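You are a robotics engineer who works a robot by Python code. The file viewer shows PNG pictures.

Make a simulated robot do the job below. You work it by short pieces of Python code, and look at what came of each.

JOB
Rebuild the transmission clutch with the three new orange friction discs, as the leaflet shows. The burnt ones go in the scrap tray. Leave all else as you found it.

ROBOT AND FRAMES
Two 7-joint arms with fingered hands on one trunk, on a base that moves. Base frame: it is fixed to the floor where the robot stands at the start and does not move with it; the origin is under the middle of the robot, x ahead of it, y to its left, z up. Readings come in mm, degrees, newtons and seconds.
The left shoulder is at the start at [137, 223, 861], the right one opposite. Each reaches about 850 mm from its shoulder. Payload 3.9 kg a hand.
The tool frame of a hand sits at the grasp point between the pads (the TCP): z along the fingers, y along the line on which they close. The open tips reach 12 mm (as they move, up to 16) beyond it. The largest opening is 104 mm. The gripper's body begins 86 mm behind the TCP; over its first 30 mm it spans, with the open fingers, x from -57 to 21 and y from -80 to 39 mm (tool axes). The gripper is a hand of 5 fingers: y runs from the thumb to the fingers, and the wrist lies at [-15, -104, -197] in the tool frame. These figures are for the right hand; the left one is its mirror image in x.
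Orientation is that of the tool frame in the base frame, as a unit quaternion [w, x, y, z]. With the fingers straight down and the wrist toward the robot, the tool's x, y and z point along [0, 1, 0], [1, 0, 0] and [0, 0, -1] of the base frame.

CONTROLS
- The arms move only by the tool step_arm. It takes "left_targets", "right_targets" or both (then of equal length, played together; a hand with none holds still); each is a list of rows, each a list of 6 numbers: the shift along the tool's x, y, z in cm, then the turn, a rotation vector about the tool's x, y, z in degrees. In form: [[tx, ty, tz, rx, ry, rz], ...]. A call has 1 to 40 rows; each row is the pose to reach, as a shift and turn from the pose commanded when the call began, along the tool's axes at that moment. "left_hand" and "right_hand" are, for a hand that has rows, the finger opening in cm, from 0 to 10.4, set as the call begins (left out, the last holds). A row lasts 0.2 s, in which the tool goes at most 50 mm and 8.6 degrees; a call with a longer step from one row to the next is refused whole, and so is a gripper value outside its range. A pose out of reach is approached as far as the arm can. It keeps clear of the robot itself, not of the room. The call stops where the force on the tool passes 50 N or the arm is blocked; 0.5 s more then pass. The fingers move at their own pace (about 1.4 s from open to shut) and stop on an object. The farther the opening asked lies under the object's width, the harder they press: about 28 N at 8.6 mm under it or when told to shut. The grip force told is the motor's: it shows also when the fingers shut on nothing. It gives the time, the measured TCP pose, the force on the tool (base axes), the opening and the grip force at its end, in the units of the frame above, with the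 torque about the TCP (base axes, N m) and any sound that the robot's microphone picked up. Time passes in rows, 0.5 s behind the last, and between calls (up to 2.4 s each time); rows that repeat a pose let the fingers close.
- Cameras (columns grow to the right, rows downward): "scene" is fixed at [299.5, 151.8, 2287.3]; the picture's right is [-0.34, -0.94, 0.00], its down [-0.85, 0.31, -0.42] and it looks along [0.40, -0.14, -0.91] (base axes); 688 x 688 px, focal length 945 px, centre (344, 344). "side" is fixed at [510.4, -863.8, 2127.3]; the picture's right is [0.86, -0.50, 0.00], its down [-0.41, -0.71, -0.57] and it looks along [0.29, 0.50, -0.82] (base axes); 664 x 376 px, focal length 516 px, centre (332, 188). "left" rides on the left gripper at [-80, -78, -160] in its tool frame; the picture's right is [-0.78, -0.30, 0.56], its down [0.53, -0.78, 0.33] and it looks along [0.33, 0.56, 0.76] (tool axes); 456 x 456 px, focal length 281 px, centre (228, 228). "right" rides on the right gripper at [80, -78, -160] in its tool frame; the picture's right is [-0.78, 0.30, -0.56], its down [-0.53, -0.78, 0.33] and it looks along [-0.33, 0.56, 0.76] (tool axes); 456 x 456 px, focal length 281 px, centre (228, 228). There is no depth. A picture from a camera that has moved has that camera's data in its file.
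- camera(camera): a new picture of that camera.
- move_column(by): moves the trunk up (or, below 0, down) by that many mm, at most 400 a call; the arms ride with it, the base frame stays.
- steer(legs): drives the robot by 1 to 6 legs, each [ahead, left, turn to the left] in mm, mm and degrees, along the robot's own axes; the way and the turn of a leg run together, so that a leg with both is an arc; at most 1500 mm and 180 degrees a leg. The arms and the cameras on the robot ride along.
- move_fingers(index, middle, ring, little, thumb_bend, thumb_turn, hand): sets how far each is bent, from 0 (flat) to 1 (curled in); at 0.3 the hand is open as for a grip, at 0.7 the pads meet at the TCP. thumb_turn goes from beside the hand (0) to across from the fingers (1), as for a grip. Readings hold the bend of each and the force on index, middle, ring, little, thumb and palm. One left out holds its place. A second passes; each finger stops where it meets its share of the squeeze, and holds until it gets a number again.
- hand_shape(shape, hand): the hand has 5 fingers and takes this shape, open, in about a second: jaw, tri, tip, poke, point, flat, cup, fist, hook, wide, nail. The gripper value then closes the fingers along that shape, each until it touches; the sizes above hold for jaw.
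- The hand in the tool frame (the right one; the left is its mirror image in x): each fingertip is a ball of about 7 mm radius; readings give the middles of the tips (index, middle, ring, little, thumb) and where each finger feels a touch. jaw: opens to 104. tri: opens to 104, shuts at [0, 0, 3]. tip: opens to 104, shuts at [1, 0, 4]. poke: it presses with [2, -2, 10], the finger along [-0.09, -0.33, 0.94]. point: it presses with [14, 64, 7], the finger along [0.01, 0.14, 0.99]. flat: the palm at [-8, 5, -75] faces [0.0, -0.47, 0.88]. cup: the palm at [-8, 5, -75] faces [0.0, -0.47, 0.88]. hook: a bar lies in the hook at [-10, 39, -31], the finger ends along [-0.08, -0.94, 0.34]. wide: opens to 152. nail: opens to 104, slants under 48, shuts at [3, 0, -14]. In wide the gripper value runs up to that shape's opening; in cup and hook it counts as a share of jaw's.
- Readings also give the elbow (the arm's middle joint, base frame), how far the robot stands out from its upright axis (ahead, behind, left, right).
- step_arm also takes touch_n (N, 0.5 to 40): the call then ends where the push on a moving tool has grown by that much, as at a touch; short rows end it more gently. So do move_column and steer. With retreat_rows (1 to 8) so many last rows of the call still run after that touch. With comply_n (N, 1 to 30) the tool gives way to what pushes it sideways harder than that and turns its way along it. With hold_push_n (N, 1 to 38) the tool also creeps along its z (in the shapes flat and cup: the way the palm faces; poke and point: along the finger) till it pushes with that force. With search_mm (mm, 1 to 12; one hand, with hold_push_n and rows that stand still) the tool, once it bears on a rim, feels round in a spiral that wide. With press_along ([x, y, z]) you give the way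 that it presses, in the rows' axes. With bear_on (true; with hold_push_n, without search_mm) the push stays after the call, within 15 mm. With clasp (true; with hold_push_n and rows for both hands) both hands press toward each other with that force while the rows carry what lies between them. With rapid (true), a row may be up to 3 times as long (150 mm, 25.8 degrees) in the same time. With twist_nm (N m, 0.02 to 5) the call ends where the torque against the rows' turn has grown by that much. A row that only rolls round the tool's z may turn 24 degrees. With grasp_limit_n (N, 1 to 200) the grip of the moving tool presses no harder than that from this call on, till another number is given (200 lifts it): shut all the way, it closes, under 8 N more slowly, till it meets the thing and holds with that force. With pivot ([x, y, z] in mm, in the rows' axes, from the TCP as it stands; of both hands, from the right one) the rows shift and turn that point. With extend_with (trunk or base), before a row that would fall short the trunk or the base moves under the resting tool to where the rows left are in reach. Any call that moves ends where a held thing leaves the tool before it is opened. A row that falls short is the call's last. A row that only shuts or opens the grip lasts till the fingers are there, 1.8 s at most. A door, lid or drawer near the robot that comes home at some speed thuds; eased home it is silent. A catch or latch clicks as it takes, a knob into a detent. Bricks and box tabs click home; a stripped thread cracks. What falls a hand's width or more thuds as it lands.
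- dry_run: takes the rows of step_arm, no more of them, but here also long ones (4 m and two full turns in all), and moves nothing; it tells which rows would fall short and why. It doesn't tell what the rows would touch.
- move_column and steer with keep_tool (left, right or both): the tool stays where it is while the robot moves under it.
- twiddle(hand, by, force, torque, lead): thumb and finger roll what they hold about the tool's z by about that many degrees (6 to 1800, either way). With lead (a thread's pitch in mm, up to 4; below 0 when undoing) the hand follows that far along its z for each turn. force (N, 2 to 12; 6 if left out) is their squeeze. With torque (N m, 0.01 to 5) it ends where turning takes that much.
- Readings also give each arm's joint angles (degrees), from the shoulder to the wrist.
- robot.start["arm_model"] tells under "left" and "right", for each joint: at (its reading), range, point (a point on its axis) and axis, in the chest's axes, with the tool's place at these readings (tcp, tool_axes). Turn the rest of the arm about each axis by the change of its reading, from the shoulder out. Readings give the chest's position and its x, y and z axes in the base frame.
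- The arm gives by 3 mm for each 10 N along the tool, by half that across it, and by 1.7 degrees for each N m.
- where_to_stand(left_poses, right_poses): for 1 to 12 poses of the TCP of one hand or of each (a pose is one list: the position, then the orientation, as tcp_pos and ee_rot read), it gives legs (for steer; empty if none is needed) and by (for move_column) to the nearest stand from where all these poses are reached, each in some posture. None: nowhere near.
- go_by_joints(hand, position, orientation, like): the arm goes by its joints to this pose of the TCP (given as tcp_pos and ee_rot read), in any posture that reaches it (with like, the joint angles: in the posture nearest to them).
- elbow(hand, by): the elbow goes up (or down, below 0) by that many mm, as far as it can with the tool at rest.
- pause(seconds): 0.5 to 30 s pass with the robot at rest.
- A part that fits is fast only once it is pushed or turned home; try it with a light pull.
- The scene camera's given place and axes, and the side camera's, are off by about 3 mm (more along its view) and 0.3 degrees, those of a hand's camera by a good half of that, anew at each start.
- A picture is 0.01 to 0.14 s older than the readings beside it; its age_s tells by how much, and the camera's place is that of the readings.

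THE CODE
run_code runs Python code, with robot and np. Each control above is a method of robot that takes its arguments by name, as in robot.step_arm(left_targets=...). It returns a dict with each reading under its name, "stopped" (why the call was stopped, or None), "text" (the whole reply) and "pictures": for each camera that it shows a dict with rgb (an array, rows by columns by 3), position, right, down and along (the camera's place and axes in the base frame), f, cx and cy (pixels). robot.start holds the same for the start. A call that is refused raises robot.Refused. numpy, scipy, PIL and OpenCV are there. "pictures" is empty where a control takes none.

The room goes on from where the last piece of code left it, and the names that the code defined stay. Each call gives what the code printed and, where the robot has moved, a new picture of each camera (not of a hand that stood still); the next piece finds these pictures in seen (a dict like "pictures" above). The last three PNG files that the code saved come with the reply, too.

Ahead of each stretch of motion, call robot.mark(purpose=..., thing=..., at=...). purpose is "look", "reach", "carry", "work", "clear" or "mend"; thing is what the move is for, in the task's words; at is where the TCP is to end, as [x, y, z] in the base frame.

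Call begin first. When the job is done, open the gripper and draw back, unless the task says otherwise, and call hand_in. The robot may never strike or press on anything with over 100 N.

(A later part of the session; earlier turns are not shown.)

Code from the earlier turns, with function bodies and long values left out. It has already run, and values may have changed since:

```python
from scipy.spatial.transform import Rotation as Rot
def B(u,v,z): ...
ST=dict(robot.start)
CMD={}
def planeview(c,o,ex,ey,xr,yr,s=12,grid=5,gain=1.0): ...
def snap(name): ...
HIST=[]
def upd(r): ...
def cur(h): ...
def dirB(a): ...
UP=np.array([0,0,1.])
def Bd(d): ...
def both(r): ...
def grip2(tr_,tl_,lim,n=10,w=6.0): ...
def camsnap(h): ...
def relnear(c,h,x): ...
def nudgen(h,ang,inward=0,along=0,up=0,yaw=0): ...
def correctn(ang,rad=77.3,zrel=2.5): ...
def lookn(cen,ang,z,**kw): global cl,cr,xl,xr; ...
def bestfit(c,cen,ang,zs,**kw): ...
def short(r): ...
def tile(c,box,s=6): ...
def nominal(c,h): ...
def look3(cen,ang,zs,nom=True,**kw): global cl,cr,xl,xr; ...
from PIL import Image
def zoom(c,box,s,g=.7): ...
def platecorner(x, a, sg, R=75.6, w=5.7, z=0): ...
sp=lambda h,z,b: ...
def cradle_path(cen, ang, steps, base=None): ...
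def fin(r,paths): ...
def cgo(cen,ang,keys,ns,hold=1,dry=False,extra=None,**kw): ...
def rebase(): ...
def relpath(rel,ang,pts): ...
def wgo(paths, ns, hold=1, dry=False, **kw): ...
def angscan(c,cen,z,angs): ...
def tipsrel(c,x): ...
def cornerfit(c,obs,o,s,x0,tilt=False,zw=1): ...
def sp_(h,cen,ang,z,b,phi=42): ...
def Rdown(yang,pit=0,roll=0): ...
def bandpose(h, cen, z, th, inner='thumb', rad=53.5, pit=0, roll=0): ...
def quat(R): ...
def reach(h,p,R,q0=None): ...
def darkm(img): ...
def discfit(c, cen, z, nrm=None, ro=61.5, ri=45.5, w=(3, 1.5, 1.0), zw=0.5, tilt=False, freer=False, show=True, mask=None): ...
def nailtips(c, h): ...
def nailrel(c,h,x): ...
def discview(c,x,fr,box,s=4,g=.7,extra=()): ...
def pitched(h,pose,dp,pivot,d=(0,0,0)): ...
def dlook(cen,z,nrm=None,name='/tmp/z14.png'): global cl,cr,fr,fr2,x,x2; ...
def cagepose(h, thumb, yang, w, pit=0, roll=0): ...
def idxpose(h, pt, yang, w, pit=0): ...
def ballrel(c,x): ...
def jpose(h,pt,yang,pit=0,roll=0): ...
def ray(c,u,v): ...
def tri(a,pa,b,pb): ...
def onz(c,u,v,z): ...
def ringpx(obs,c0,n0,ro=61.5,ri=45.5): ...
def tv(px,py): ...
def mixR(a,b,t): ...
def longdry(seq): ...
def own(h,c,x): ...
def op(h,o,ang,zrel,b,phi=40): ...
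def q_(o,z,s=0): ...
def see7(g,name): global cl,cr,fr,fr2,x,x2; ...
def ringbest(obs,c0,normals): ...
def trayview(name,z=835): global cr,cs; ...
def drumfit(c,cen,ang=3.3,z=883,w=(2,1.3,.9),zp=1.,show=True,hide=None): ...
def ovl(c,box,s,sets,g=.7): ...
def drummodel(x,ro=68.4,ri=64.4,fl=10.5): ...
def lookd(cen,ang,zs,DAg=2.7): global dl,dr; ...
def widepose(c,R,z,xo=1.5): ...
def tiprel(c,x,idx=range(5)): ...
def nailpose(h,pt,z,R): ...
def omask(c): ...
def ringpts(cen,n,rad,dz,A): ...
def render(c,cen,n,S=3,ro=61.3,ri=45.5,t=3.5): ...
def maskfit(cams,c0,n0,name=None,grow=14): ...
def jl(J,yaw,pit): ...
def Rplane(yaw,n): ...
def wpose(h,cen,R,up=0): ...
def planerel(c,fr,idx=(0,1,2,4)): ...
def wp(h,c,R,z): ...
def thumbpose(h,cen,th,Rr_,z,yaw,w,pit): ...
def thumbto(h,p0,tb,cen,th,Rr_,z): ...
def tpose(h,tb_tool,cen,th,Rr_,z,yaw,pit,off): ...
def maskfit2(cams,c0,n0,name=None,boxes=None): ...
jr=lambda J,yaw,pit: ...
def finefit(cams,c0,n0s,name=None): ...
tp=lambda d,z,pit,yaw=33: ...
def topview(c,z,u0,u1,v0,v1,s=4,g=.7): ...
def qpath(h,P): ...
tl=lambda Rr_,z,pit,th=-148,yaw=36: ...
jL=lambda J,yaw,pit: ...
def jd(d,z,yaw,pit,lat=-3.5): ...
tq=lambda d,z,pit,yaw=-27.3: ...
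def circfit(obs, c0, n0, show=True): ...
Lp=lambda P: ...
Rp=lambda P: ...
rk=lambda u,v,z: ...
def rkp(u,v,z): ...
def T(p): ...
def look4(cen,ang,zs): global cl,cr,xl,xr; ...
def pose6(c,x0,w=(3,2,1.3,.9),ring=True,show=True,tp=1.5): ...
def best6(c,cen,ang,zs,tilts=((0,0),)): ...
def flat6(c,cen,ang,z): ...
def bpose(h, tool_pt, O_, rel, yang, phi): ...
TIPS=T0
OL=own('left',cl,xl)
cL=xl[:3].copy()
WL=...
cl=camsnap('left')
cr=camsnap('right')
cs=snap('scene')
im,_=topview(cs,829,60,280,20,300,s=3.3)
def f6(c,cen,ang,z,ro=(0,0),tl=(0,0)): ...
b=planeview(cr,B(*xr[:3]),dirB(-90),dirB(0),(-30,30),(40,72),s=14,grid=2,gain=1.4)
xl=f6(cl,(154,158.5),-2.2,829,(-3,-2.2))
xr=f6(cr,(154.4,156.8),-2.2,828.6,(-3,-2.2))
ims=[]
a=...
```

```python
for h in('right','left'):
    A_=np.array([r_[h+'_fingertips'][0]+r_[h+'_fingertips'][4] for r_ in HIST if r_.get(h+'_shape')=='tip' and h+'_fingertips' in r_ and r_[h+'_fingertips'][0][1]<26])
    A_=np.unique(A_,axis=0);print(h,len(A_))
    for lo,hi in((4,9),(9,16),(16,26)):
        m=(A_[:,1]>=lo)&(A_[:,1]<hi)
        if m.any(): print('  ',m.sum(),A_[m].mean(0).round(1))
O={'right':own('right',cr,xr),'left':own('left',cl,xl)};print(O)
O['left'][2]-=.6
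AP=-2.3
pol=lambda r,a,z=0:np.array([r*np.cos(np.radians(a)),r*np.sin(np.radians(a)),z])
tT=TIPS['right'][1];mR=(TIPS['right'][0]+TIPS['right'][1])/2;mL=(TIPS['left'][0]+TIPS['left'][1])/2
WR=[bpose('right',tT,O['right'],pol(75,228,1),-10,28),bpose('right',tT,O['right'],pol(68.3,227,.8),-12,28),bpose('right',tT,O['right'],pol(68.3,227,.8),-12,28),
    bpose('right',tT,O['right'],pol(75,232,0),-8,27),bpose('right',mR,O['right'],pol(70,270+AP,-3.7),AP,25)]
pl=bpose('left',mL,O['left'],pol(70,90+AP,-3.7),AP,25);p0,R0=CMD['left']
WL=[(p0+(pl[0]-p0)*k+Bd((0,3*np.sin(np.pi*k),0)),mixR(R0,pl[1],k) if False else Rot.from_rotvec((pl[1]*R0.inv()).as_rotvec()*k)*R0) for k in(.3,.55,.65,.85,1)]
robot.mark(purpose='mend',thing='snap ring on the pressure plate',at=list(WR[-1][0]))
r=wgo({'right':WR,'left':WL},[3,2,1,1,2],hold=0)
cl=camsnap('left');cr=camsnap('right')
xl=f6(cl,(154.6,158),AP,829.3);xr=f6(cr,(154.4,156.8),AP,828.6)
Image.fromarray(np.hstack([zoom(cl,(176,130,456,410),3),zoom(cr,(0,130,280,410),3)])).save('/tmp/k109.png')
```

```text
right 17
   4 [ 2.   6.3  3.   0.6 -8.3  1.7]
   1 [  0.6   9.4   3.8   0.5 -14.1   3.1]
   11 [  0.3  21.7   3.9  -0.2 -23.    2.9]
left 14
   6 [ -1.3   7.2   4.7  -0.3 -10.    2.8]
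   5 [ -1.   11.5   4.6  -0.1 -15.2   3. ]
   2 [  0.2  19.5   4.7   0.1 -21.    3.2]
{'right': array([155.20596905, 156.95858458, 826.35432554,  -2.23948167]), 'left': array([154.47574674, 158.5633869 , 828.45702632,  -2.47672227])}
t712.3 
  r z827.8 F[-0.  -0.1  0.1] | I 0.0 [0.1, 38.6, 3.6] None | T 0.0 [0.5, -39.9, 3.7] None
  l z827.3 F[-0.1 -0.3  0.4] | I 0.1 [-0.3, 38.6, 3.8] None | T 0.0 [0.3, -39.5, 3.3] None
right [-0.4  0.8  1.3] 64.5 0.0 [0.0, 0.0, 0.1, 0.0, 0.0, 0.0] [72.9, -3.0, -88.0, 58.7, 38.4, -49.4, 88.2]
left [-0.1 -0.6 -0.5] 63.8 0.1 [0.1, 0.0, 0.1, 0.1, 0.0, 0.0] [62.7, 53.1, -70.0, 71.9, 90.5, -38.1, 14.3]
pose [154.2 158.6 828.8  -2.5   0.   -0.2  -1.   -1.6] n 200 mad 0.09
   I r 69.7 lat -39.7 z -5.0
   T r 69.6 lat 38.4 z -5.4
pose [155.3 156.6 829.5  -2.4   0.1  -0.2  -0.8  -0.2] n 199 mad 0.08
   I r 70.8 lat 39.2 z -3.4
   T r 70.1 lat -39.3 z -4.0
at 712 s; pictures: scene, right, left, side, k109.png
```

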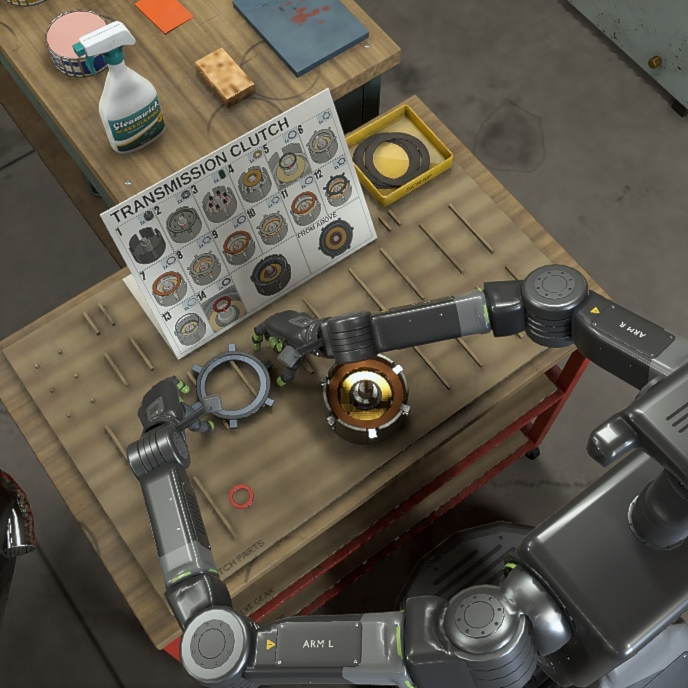

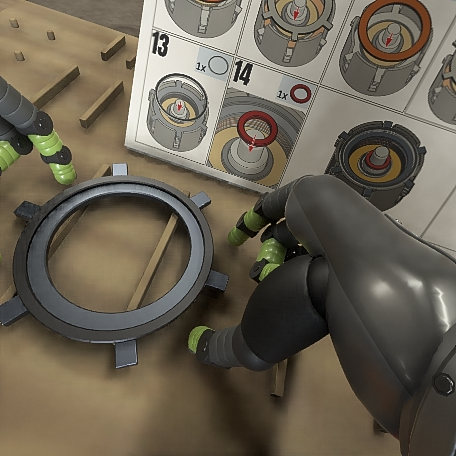

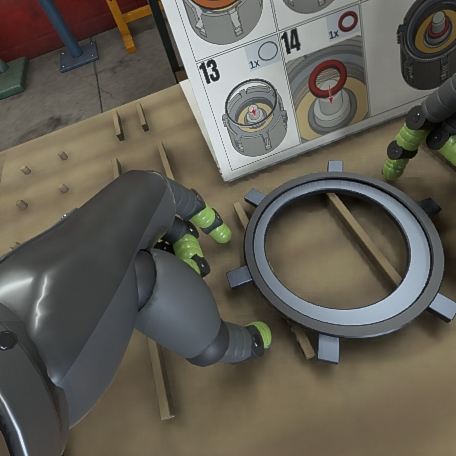

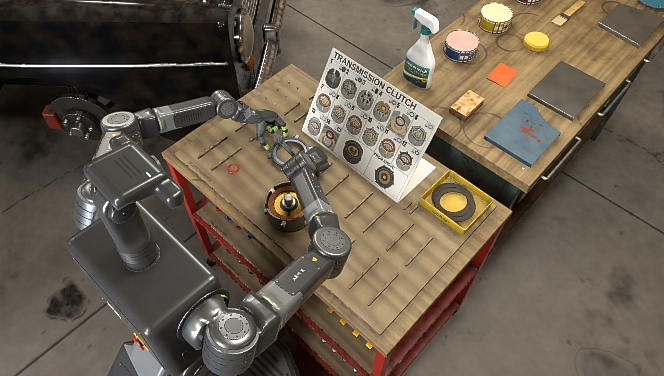

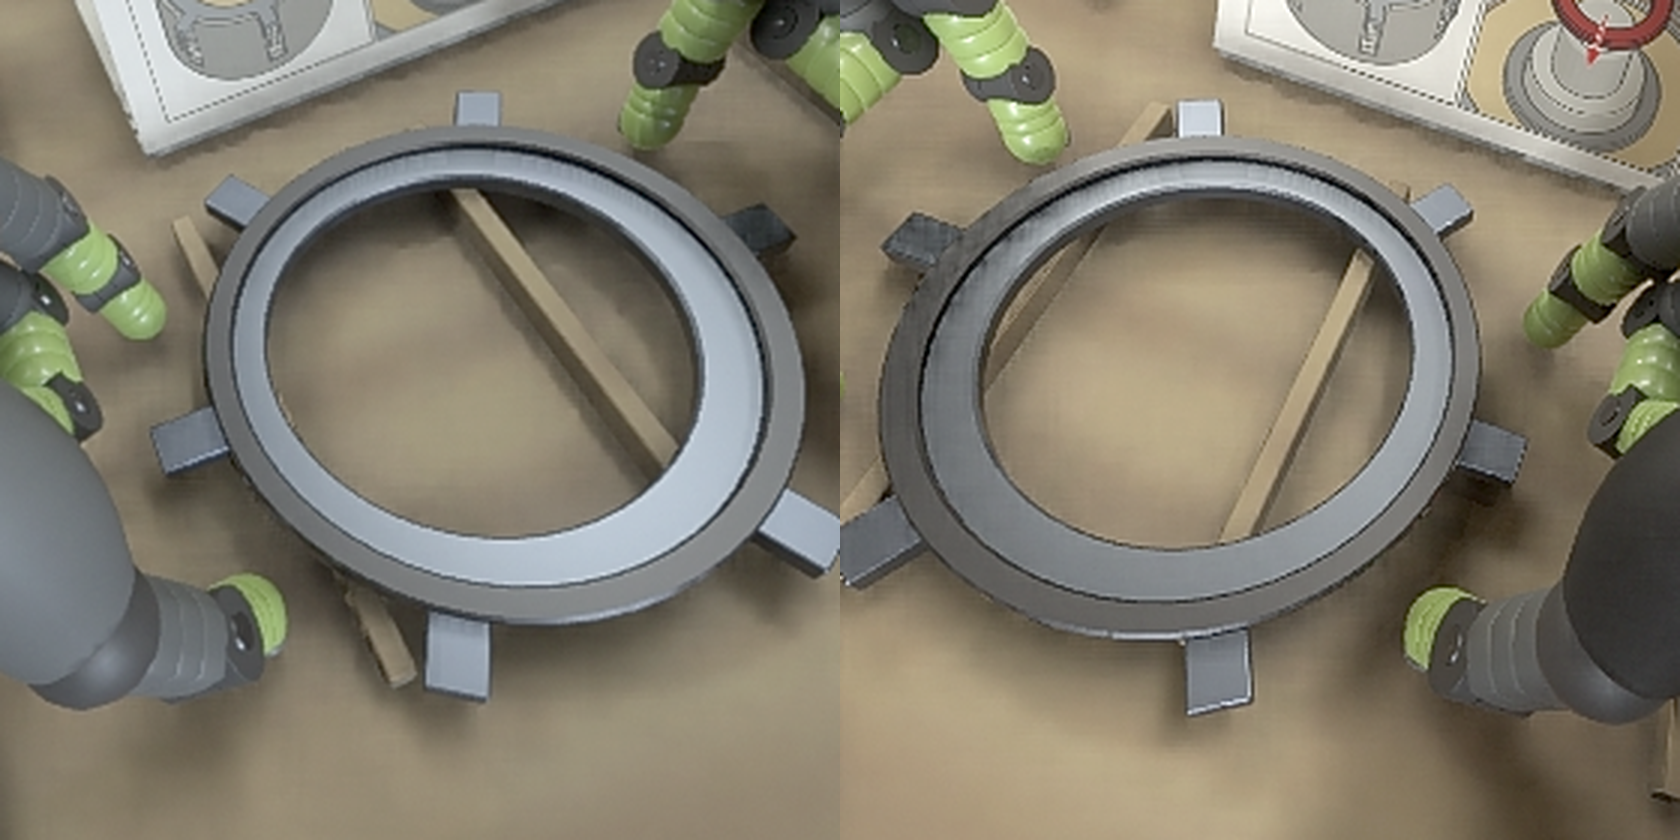

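```python
O2={'right':own('right',cr,xr),'left':own('left',cl,xl)};print(O2,O)
O2['left'][2]=(O2['left'][2]+828.2)/2;O2['right'][2]=(O2['right'][2]+827.2)/2;O=O2
TIPS={'right':(np.array([.7,11.5,4.0]),np.array([.4,-13.9,3.0])),'left':(np.array([-.8,11.5,4.4]),np.array([-.2,-13.9,3.1]))}
AP=-2.4
W={h:[bpose(h,(TIPS[h][0]+TIPS[h][1])/2,O[h],pol(69,(90 if h=='left' else 270)+AP,-3.5),AP,25)] for h in O}
robot.mark(purpose='reach',thing='pressure plate with the snap ring',at=list(W['right'][-1][0]))
r=grip2(W['right'][0],W['left'][0],11,n=7,w=0)
cl=camsnap('left');cr=camsnap('right')
xl=f6(cl,(154,158.5),AP,829);xr=f6(cr,(154.8,156.6),AP,829)
Image.fromarray(np.hstack([zoom(cl,(196,170,336,330),6),zoom(cr,(120,170,260,330),6)])).save('/tmp/k110.png')
```

```text
{'right': array([155.30559302, 157.51546489, 826.65645562,  -2.4038284 ]), 'left': array([153.95534793, 158.80417808, 829.08016518,  -2.47364048])} {'right': array([155.20596905, 156.95858458, 826.35432554,  -2.23948167]), 'left': array([154.47574674, 158.5633869 , 827.85702632,  -2.47672227])}
t 714.2 
  right [153.1  87.6 828. ] F_B [ 0.06 -0.05  0.06] M [0.0, -0.02, 0.01] ff [0.2, 0.0, 0.0, 0.0, 0.0, 0.1]
      tip [0.7, 10.2, 5.6] touch None
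      tip [-0.2, -19.4, 2.3] touch None
  left [158.6 229.7 829.2] F_B [0.04 0.23 0.21] M [0.0, -0.02, 0.02] ff [0.6, 0.0, 0.0, 0.0, 0.0, 0.0]
      tip [-1.3, 10.9, 4.9] touch [-1.4, 5.7, 4.7]
      tip [0.5, -18.3, 2.7] touch None
right [0.2 0.5 2. ] [0.9, -1.1, 0.1] 14.1 0.0
left [ 0.8 -0.1  1. ] [1.9, 0.5, 0.2] 11.3 0.0
pose [154.7 159.2 829.6  -2.4  -0.   -0.3  -1.   -1.6] n 193 mad 0.08
   I r 69.0 lat -12.8 z -3.4
   T r 70.2 lat 16.5 z -3.3
pose [154.5 157.  829.   -2.3   0.2  -0.2  -0.8  -0.3] n 197 mad 0.13
   I r 67.7 lat 12.2 z -4.2
   T r 69.1 lat -17.5 z -2.6
at 714 s; pictures: scene, right, left, side, k110.png
```

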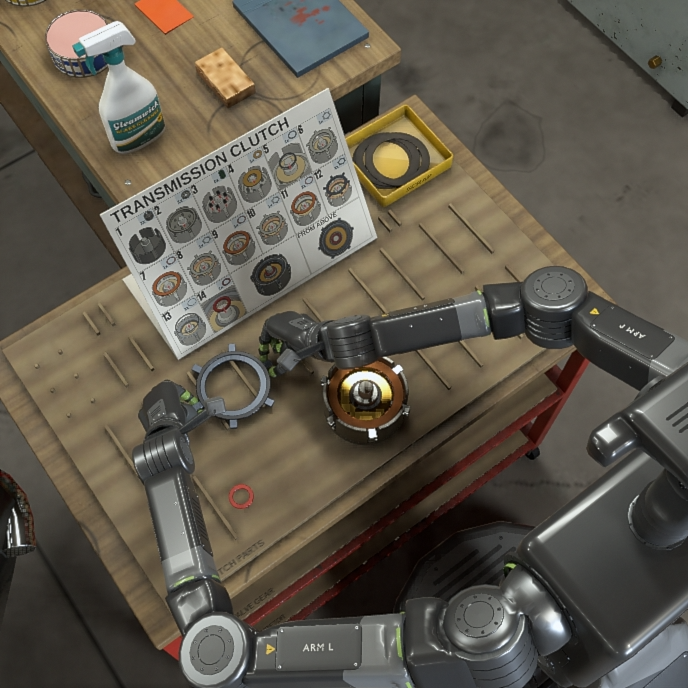

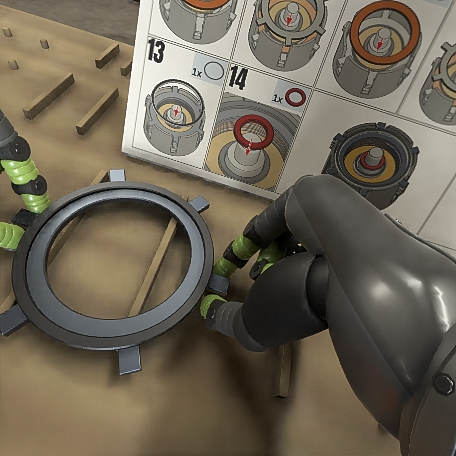

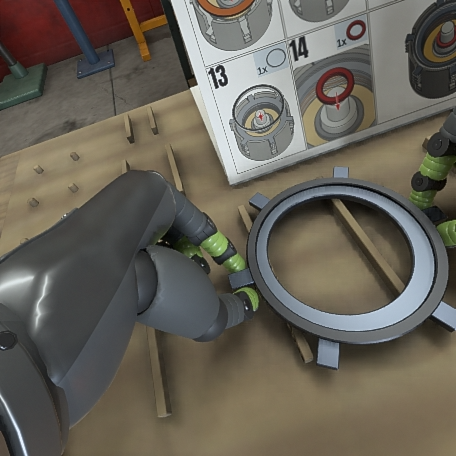

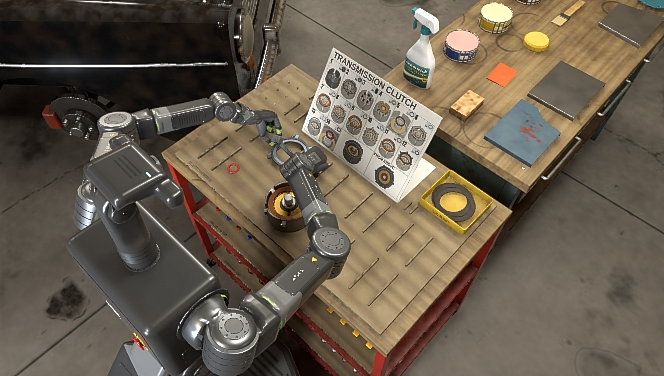

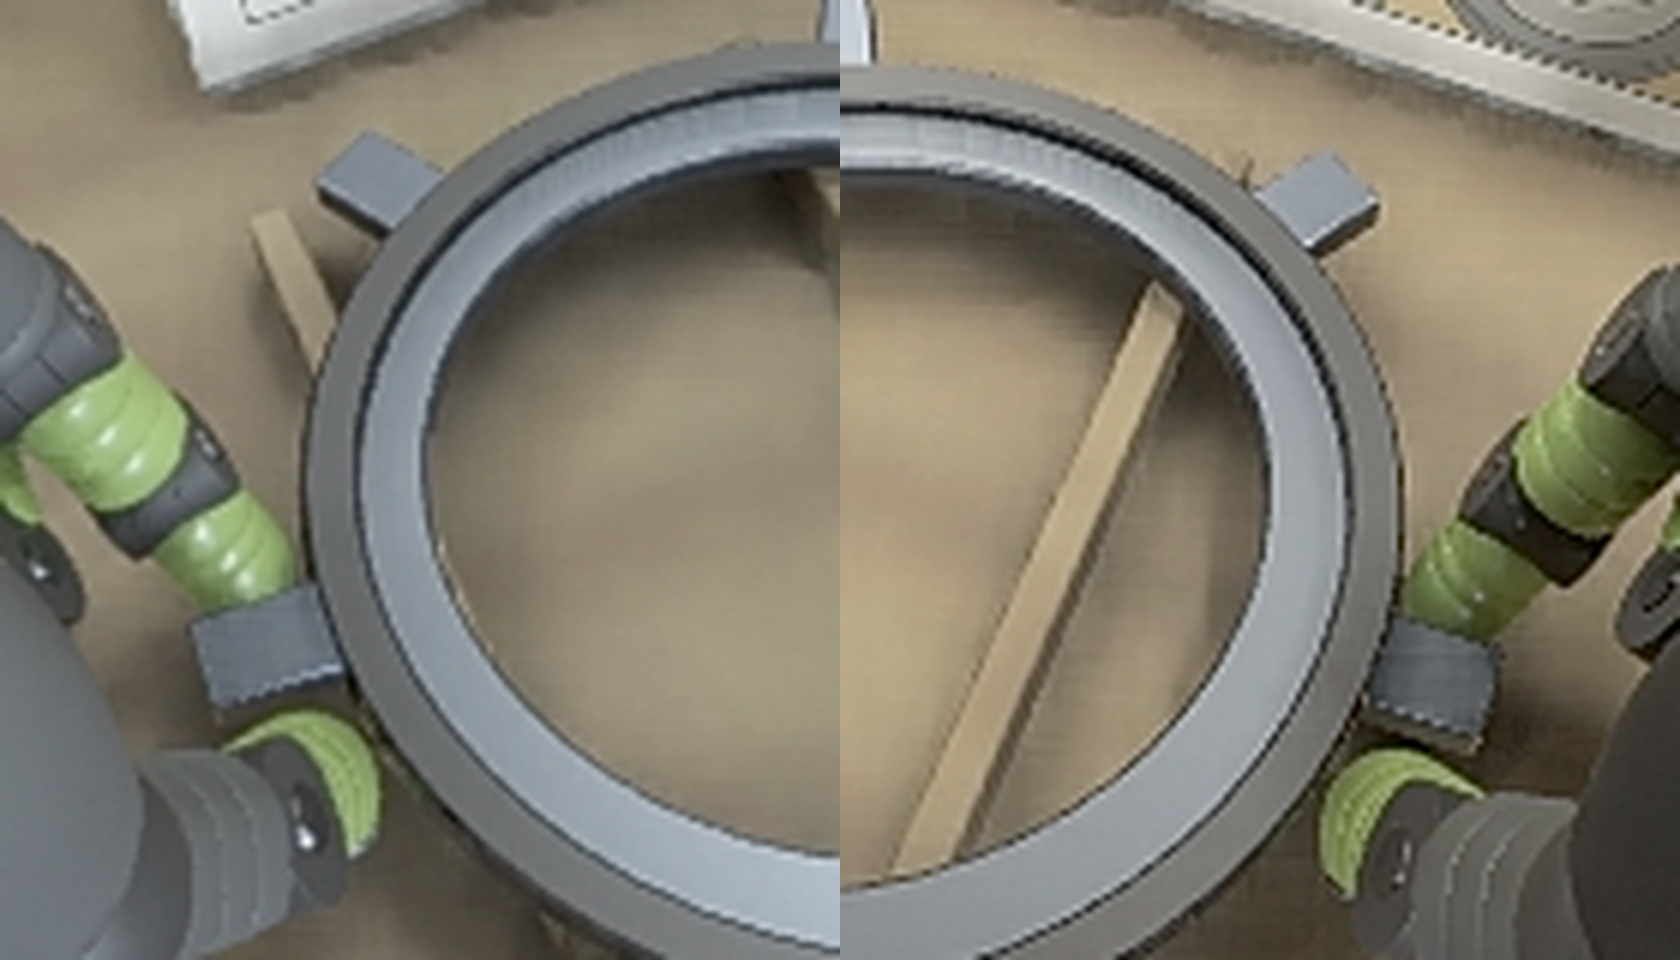

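```python
r=upd(robot.pause(seconds=.8));both(r);print(r['right_grip_width'],r['left_grip_width'],r['right_finger_force'],r['left_finger_force'])
cl=camsnap('left');cr=camsnap('right')
xl=f6(cl,(154.5,159),AP,829.3);xr=f6(cr,(154.5,157),AP,829)
Image.fromarray(np.hstack([zoom(cl,(196,170,336,330),6),zoom(cr,(120,170,260,330),6)])).save('/tmp/k111.png')
```

```text
t 715.2 
  right [152.8  88.1 827.8] F_B [ 0.57 -0.9   0.18] M [-0.05, -0.03, -0.03] ff [12.7, 0.0, 0.0, 0.1, 12.3, 0.1]
      tip [1.2, 5.6, 3.5] touch [0.5, 1.6, 3.5]
      tip [-1.3, -16.3, 3.0] touch [-0.9, -10.5, 2.8]
  left [158.6 229.2 828.8] F_B [-0.2  0.9  0.4] M [0.04, -0.05, -0.02] ff [11.6, 0.1, 0.1, 0.0, 11.4, 0.0]
      tip [-0.7, 6.4, 4.3] touch [-1.2, 2.4, 4.1]
      tip [1.1, -15.1, 3.9] touch [-0.3, -9.8, 2.5]
3.5 4.3 10.9 10.0
pose [151.7 158.8 829.6  -2.6  -0.1  -0.3  -1.1  -1.2] n 188 mad 0.14
   I r 68.5 lat -10.5 z -4.1
   T r 69.2 lat 11.0 z -5.2
pose [151.5 158.  829.   -2.4   0.1  -0.2  -0.9   0.1] n 195 mad 0.10
   I r 68.5 lat 10.2 z -2.4
   T r 70.4 lat -11.7 z -3.7
at 715 s; pictures: scene, right, left, side, k111.png
```

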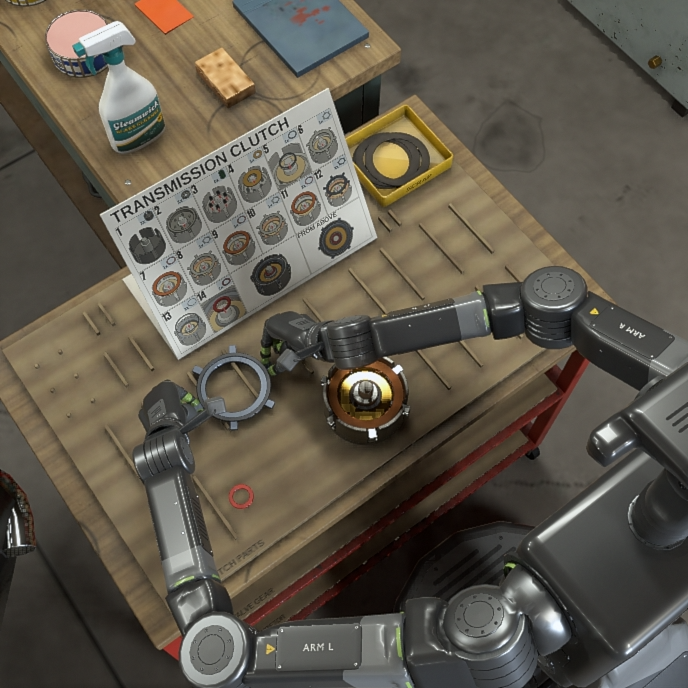

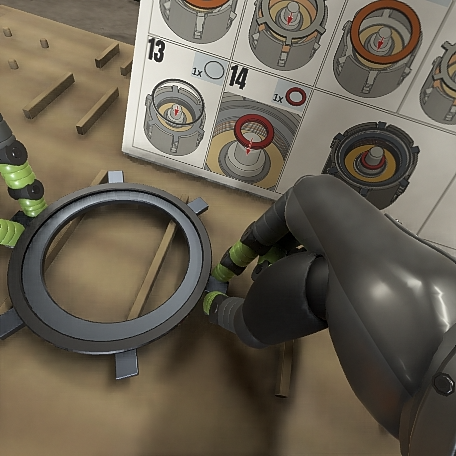

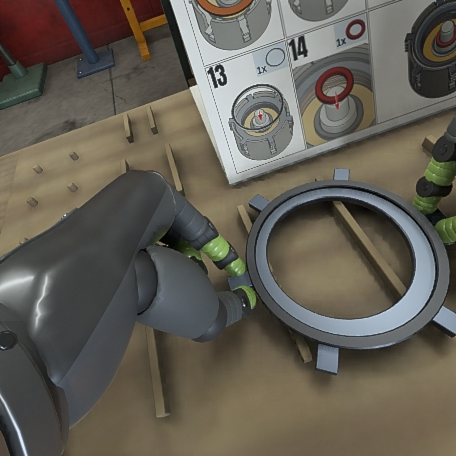

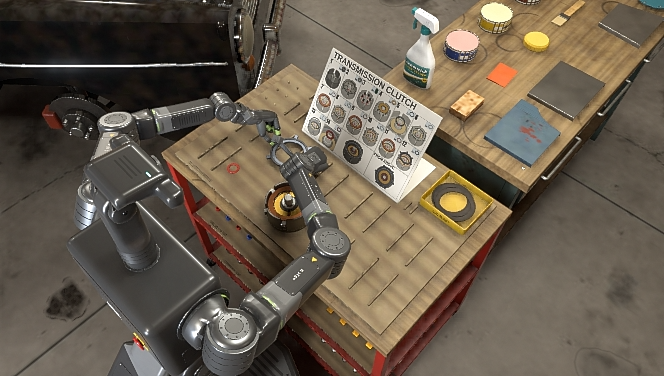

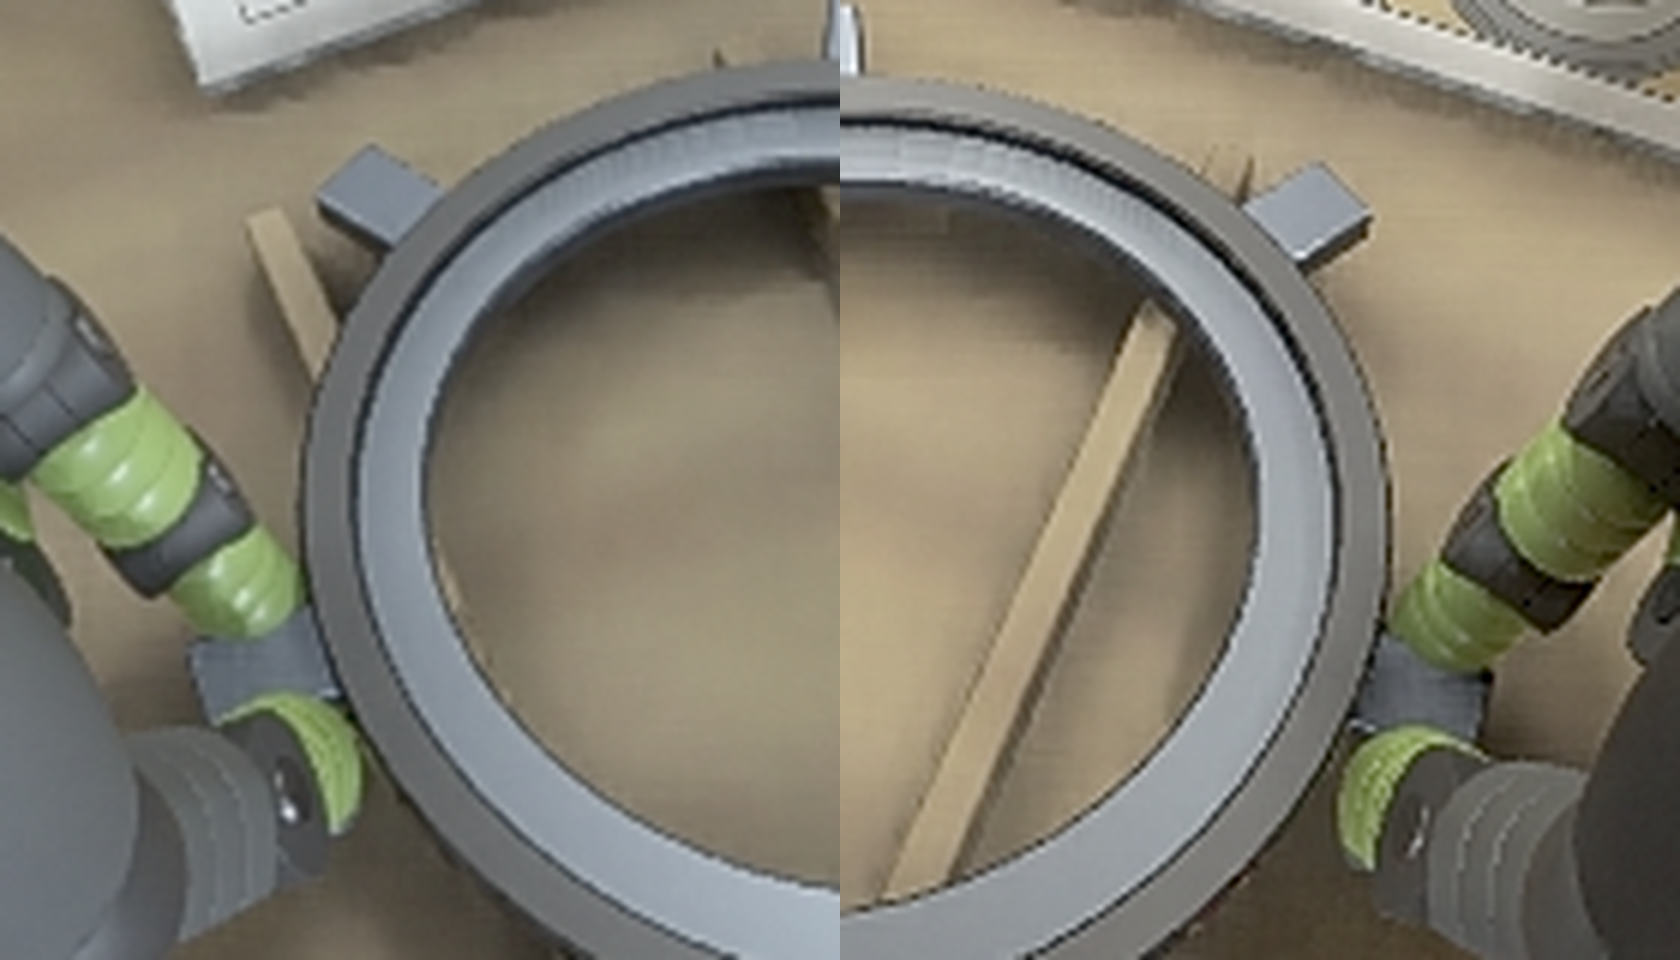

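```python
for h in O: TIPS[h]=(np.array(ST[h+'_fingertips'][0]),np.array(ST[h+'_fingertips'][4]))
robot.mark(purpose='carry',thing='pressure plate with the snap ring',at=list(CMD['right'][0]+10*UP))
r=wgo({h:[(CMD[h][0]+10*UP,CMD[h][1])] for h in O},[3],hold=1)
cl=camsnap('left');cr=camsnap('right')
def b6(c,cen,ang,zs,tilts=((0,0),),ro=(-1,-.7)):
    L=[pose6(c,[cen[0],cen[1],z,ang,*t,*ro],show=False) for z in zs for t in tilts];x=max(L,key=lambda l:l[1])[0];return pose6(c,x,w=(1.3,.9))[0]
TL=((0,0),(3,0),(-3,0),(6,0),(-6,0))
xl=b6(cl,(151.7,158.8),-2.5,[836,839],TL);xr=b6(cr,(151.5,158),-2.5,[836,839],TL)
Image.fromarray(np.hstack([zoom(cl,(176,130,456,410),3),zoom(cr,(0,130,280,410),3)])).save('/tmp/k112.png')
```

```text
t716.4 
  r z836.4 F[ 0.3 -4.7 -2.2] | I 12.3 [6.0, 3.8, 4.4] [5.8, -0.6, 4.9] | T 12.4 [1.0, -15.9, 4.2] [0.9, -11.4, 4.6]
  l z837.7 F[-0.8  3.7 -2.3] | I 10.8 [-2.9, 6.4, 5.0] [-2.9, 2.7, 4.8] | T 10.7 [0.0, -15.1, 2.3] [0.0, -10.3, 3.0]
right [ 0.6 -0.3 -0.2] 0.3 10.9 [12.3, 0.1, 0.0, 0.1, 12.4, 0.0] [73.1, -2.8, -87.7, 60.5, 35.4, -51.4, 91.5]
left [ 0.7  0.5 -0. ] 3.4 10.7 [10.8, 0.0, 0.0, 0.0, 10.7, 0.0] [62.8, 55.0, -70.2, 75.6, 86.4, -36.1, 20.1]
pose [151.5 161.3 838.4  -2.5  -2.8  -0.6  -1.   -1.2] n 192 mad 0.13
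   I r 65.6 lat -10.8 z -3.9
   T r 68.4 lat 10.8 z -2.5
pose [150.8 157.8 837.9  -2.4  -2.4  -0.3  -1.5  -0.1] n 192 mad 0.18
   I r 65.1 lat 8.7 z -2.3
   T r 69.1 lat -11.1 z -3.9
at 716 s; pictures: scene, right, left, side, k112.png
```

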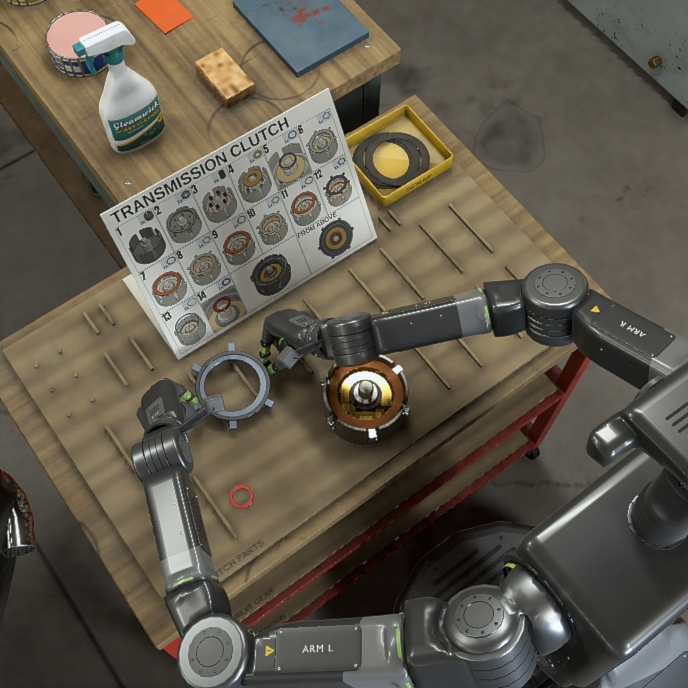

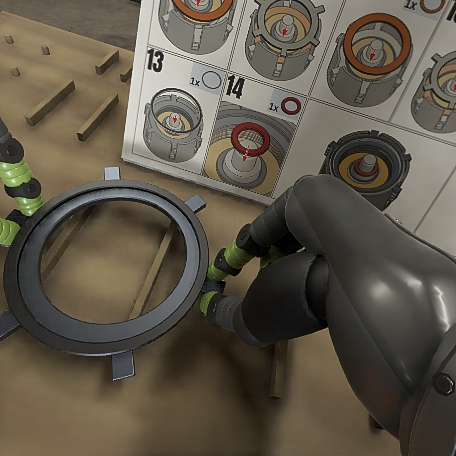

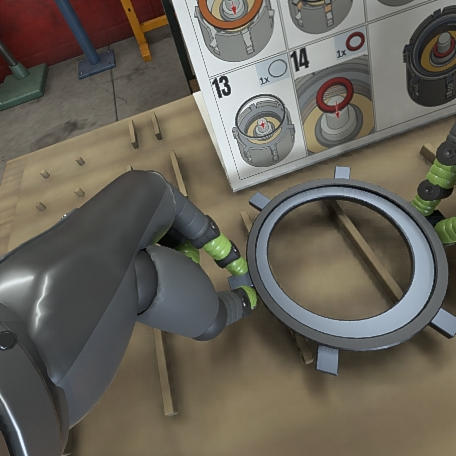

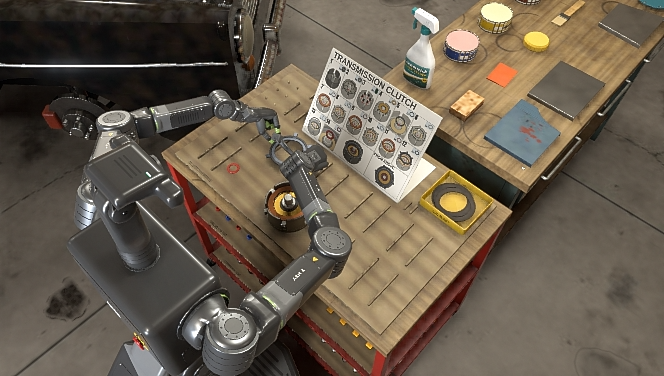

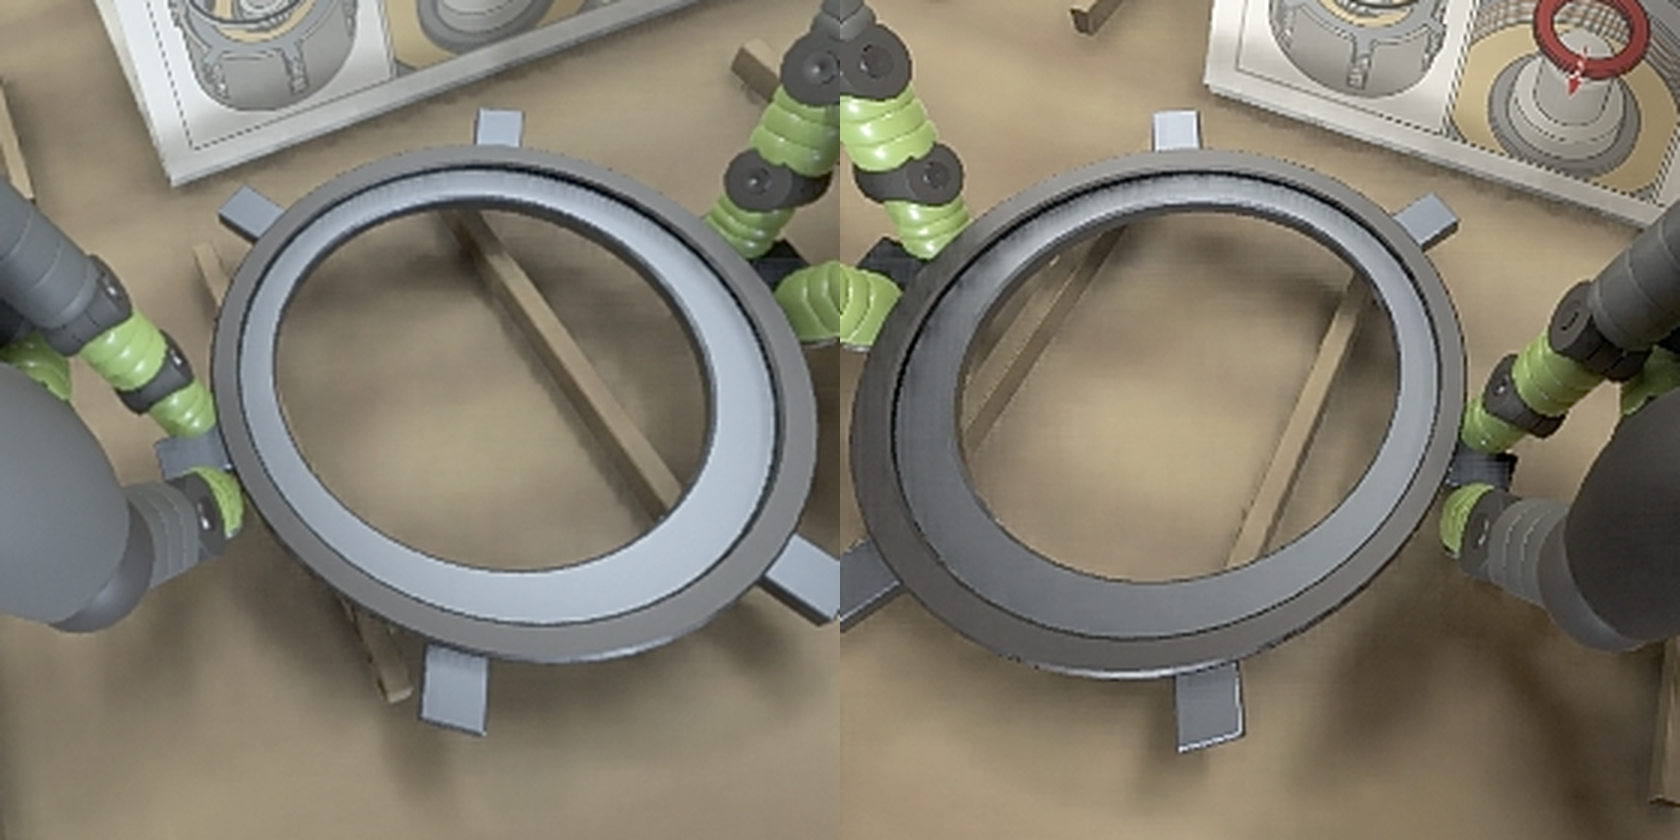

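```python
cl_a,cr_a,xl_a,xr_a=cl,cr,xl,xr
r=upd(robot.pause(seconds=1.5));both(r);print(r['right_grip_width'],r['left_grip_width'])
cl=camsnap('left');cr=camsnap('right')
xl=pose6(cl,xl_a,w=(2,1.3,.9))[0];xr=pose6(cr,xr_a,w=(2,1.3,.9))[0]
Image.fromarray(np.vstack([np.hstack([zoom(a,(196,210,316,330),6),zoom(b,(140,210,260,330),6)]) for a,b in((cl_a,cr_a),(cl,cr))])).save('/tmp/k113.png')
```

```text
t 717.9 
  right [154.1  86.  836.5] F_B [ 0.04 -2.86 -1.83] M [0.01, 0.0, 0.0] ff [12.7, 0.0, 0.1, 0.0, 12.6, 0.0]
      tip [5.5, 5.2, 4.9] touch [5.5, 0.7, 4.9]
      tip [2.1, -16.1, 3.0] touch [1.3, -11.4, 2.3]
  left [158.9 231.  837.9] F_B [-0.11  3.02 -1.67] M [0.0, 0.01, -0.01] ff [11.1, 0.0, 0.1, 0.0, 11.3, 0.0]
      tip [-0.2, 5.9, 4.5] touch [-1.1, 2.3, 3.6]
      tip [0.0, -15.1, 2.3] touch [-0.5, -8.9, 3.3]
1.4 4.0
pose [151.7 161.9 838.7  -2.4  -0.8  -0.5  -1.   -1.2] n 193 mad 0.11
   I r 67.5 lat -10.2 z -4.3
   T r 67.7 lat 10.9 z -2.8
pose [150.4 158.5 838.3  -2.5  -0.6  -0.   -1.   -0. ] n 187 mad 0.14
   I r 66.0 lat 10.5 z -3.3
   T r 69.3 lat -10.9 z -3.4
at 718 s; pictures: scene, side, k113.png
```

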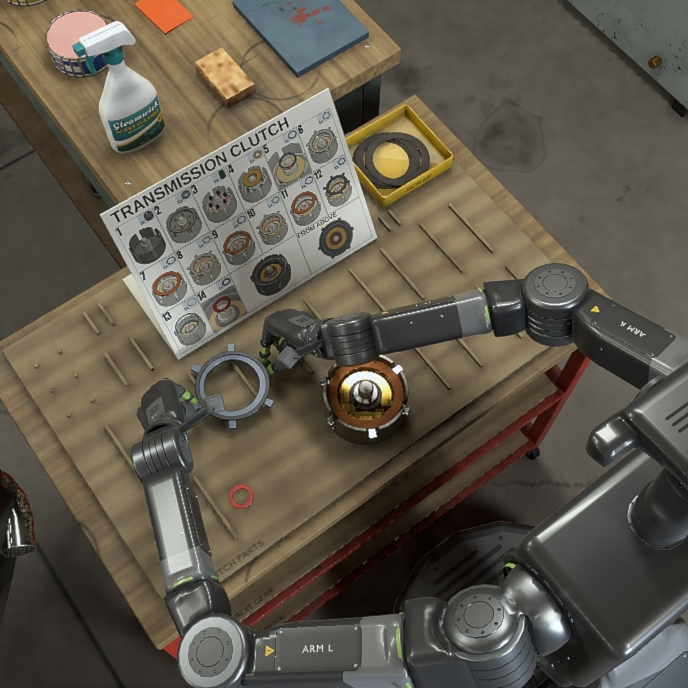

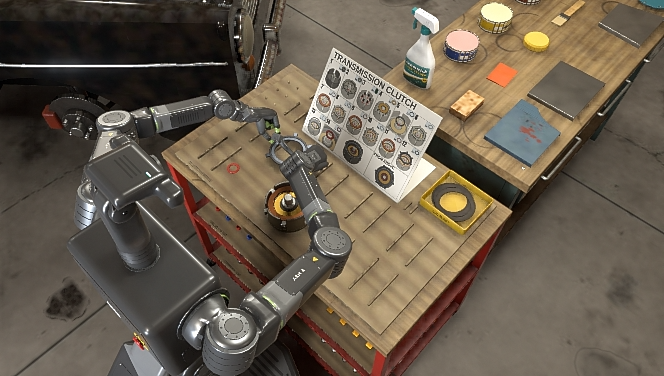

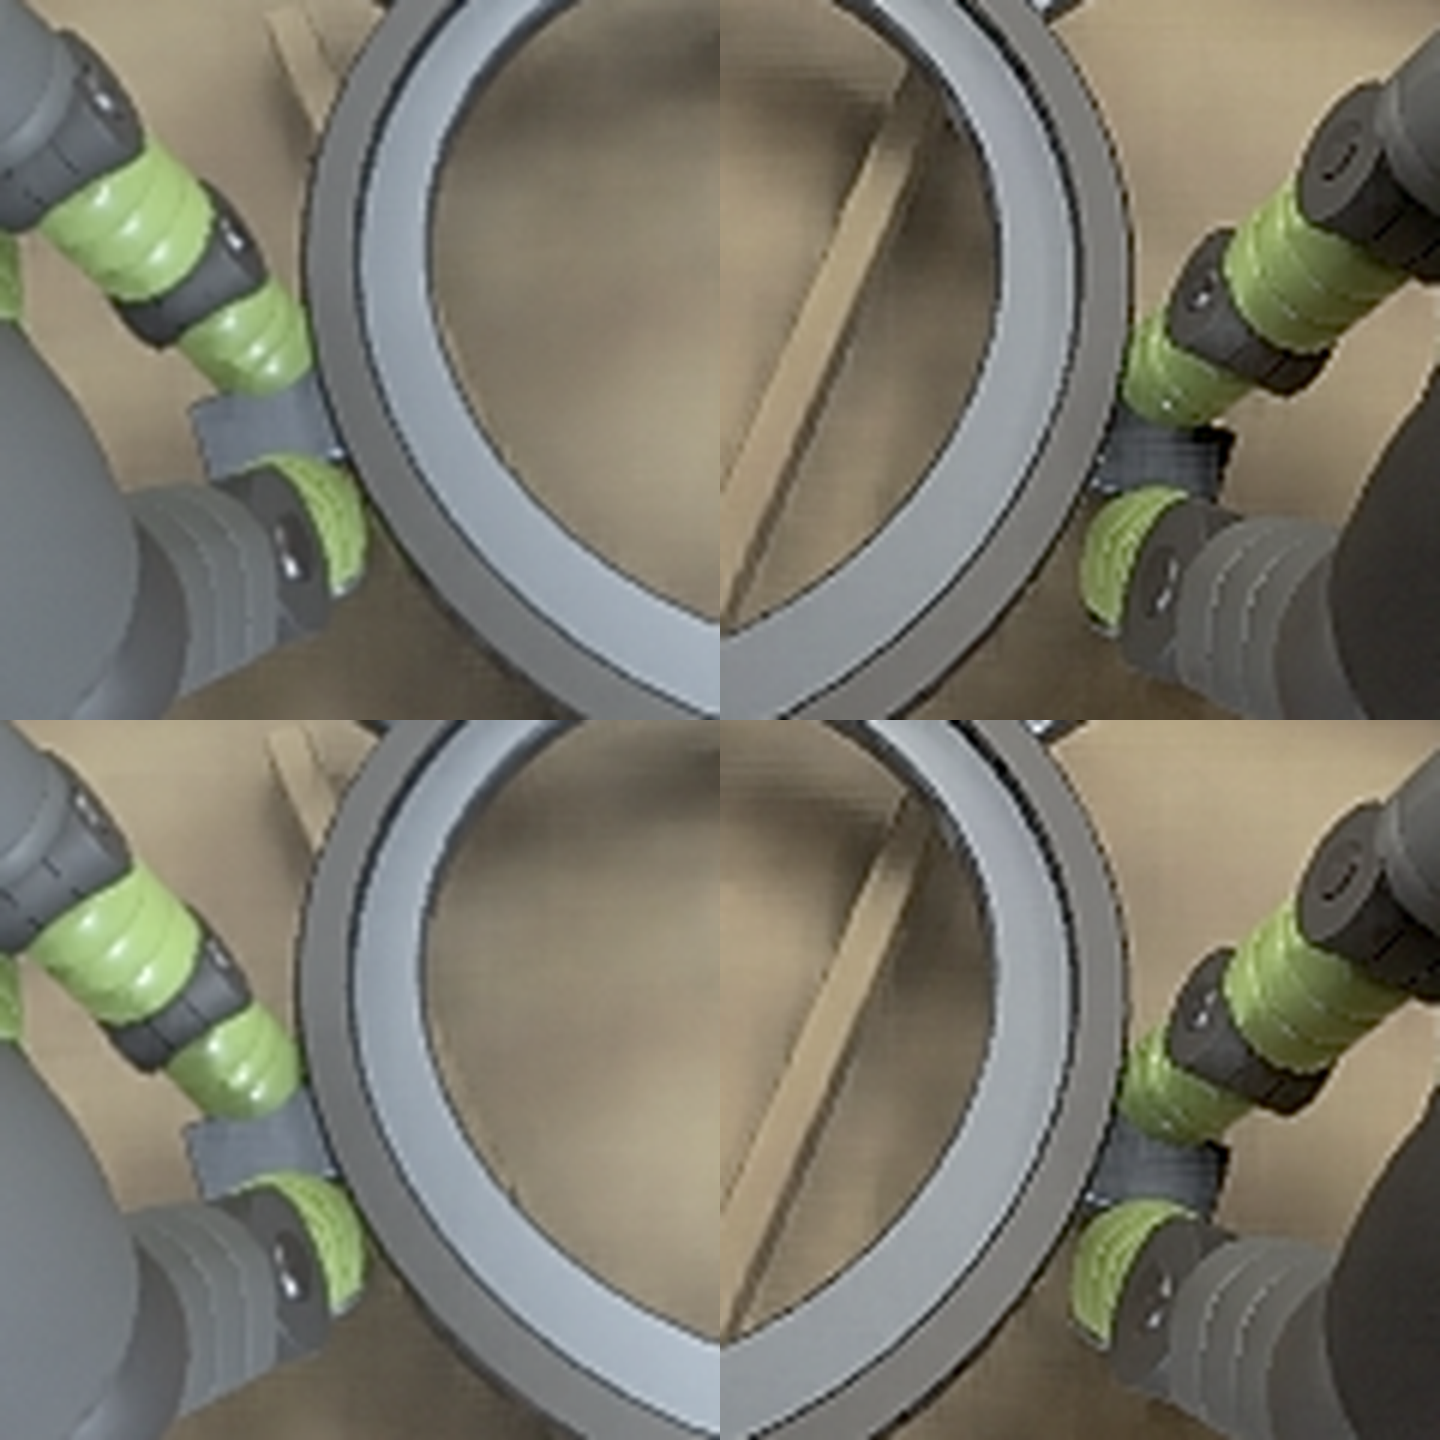

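```python
cen=(151.05,160.2)
keys=[(-3,-3,26,.3),(-28,-30,68,1.5),(-92,-98,82,3.5),(-148,-157,78,5),(-152,-161.2,66,5.15)]
cgo(cen,-2.45,keys,[3,4,4,5,3],hold=1,dry=True)
robot.mark(purpose='carry',thing='pressure plate with the snap ring',at=list(B(2,-71,905)))
r=cgo(cen,-2.45,keys,[3,4,4,5,3],hold=1)
cl=camsnap('left');cr=camsnap('right')
TL=((0,0),(3,0),(-3,0))
xl=b6(cl,(-1,0),2.7,[902,905],TL);xr=b6(cr,(-1,-2),2.7,[902,905],TL)
Image.fromarray(np.hstack([zoom(cl,(176,130,456,410),3),zoom(cr,(0,130,280,410),3)])).save('/tmp/k114.png')
```

```text
19 every row is in reach
left fingertips at the last pose, as now bent (base frame): [[810.0, -15.0, 901.0], [788.0, 14.0, 954.0], [778.0, 30.0, 953.0], [773.0, 42.0, 952.0], [790.0, -21.0, 900.0]]
right fingertips at the last pose, as now bent (base frame): [[854.0, -139.0, 902.0], [858.0, -180.0, 954.0], [862.0, -198.0, 953.0], [864.0, -211.0, 952.0], [836.0, -150.0, 902.0]]
t722.4 
  r z903.3 F[ 1.  -2.8 -2.6] | I 13.1 [5.5, 5.2, 4.9] [6.0, 1.2, 4.0] | T 12.6 [2.7, -16.6, 2.5] [2.8, -10.9, 2.4]
  l z903.6 F[-0.2  2.9 -1.9] | I 11.4 [-0.5, 7.3, 6.0] [-0.7, 2.6, 4.3] | T 11.8 [-0.8, -14.3, 2.8] [-1.7, -8.9, 2.7]
right [ 0.8 -0.   1.6] 1.5 11.0 [13.1, 0.0, 0.0, 0.0, 12.6, 0.0] [75.8, 34.8, -87.2, 119.1, 35.1, -66.4, 99.7]
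left [-2.   0.8 -1.6] 4.5 11.5 [11.4, 0.0, 0.0, 0.1, 11.8, 0.1] [62.3, 61.0, -73.0, 128.4, 38.7, -58.8, 87.4]
pose [ -0.5  -1.3 905.3   3.5   0.9   0.4  -1.2  -0.8] n 196 mad 0.16
   I r 66.8 lat -10.9 z -5.9
   T r 67.2 lat 10.8 z -4.0
pose [ -1.   -1.4 903.7   3.4   0.5   0.8  -1.    0. ] n 185 mad 0.14
   I r 66.5 lat 10.3 z -2.0
   T r 69.2 lat -11.7 z -1.9
at 722 s; pictures: scene, right, left, side, k114.png
```

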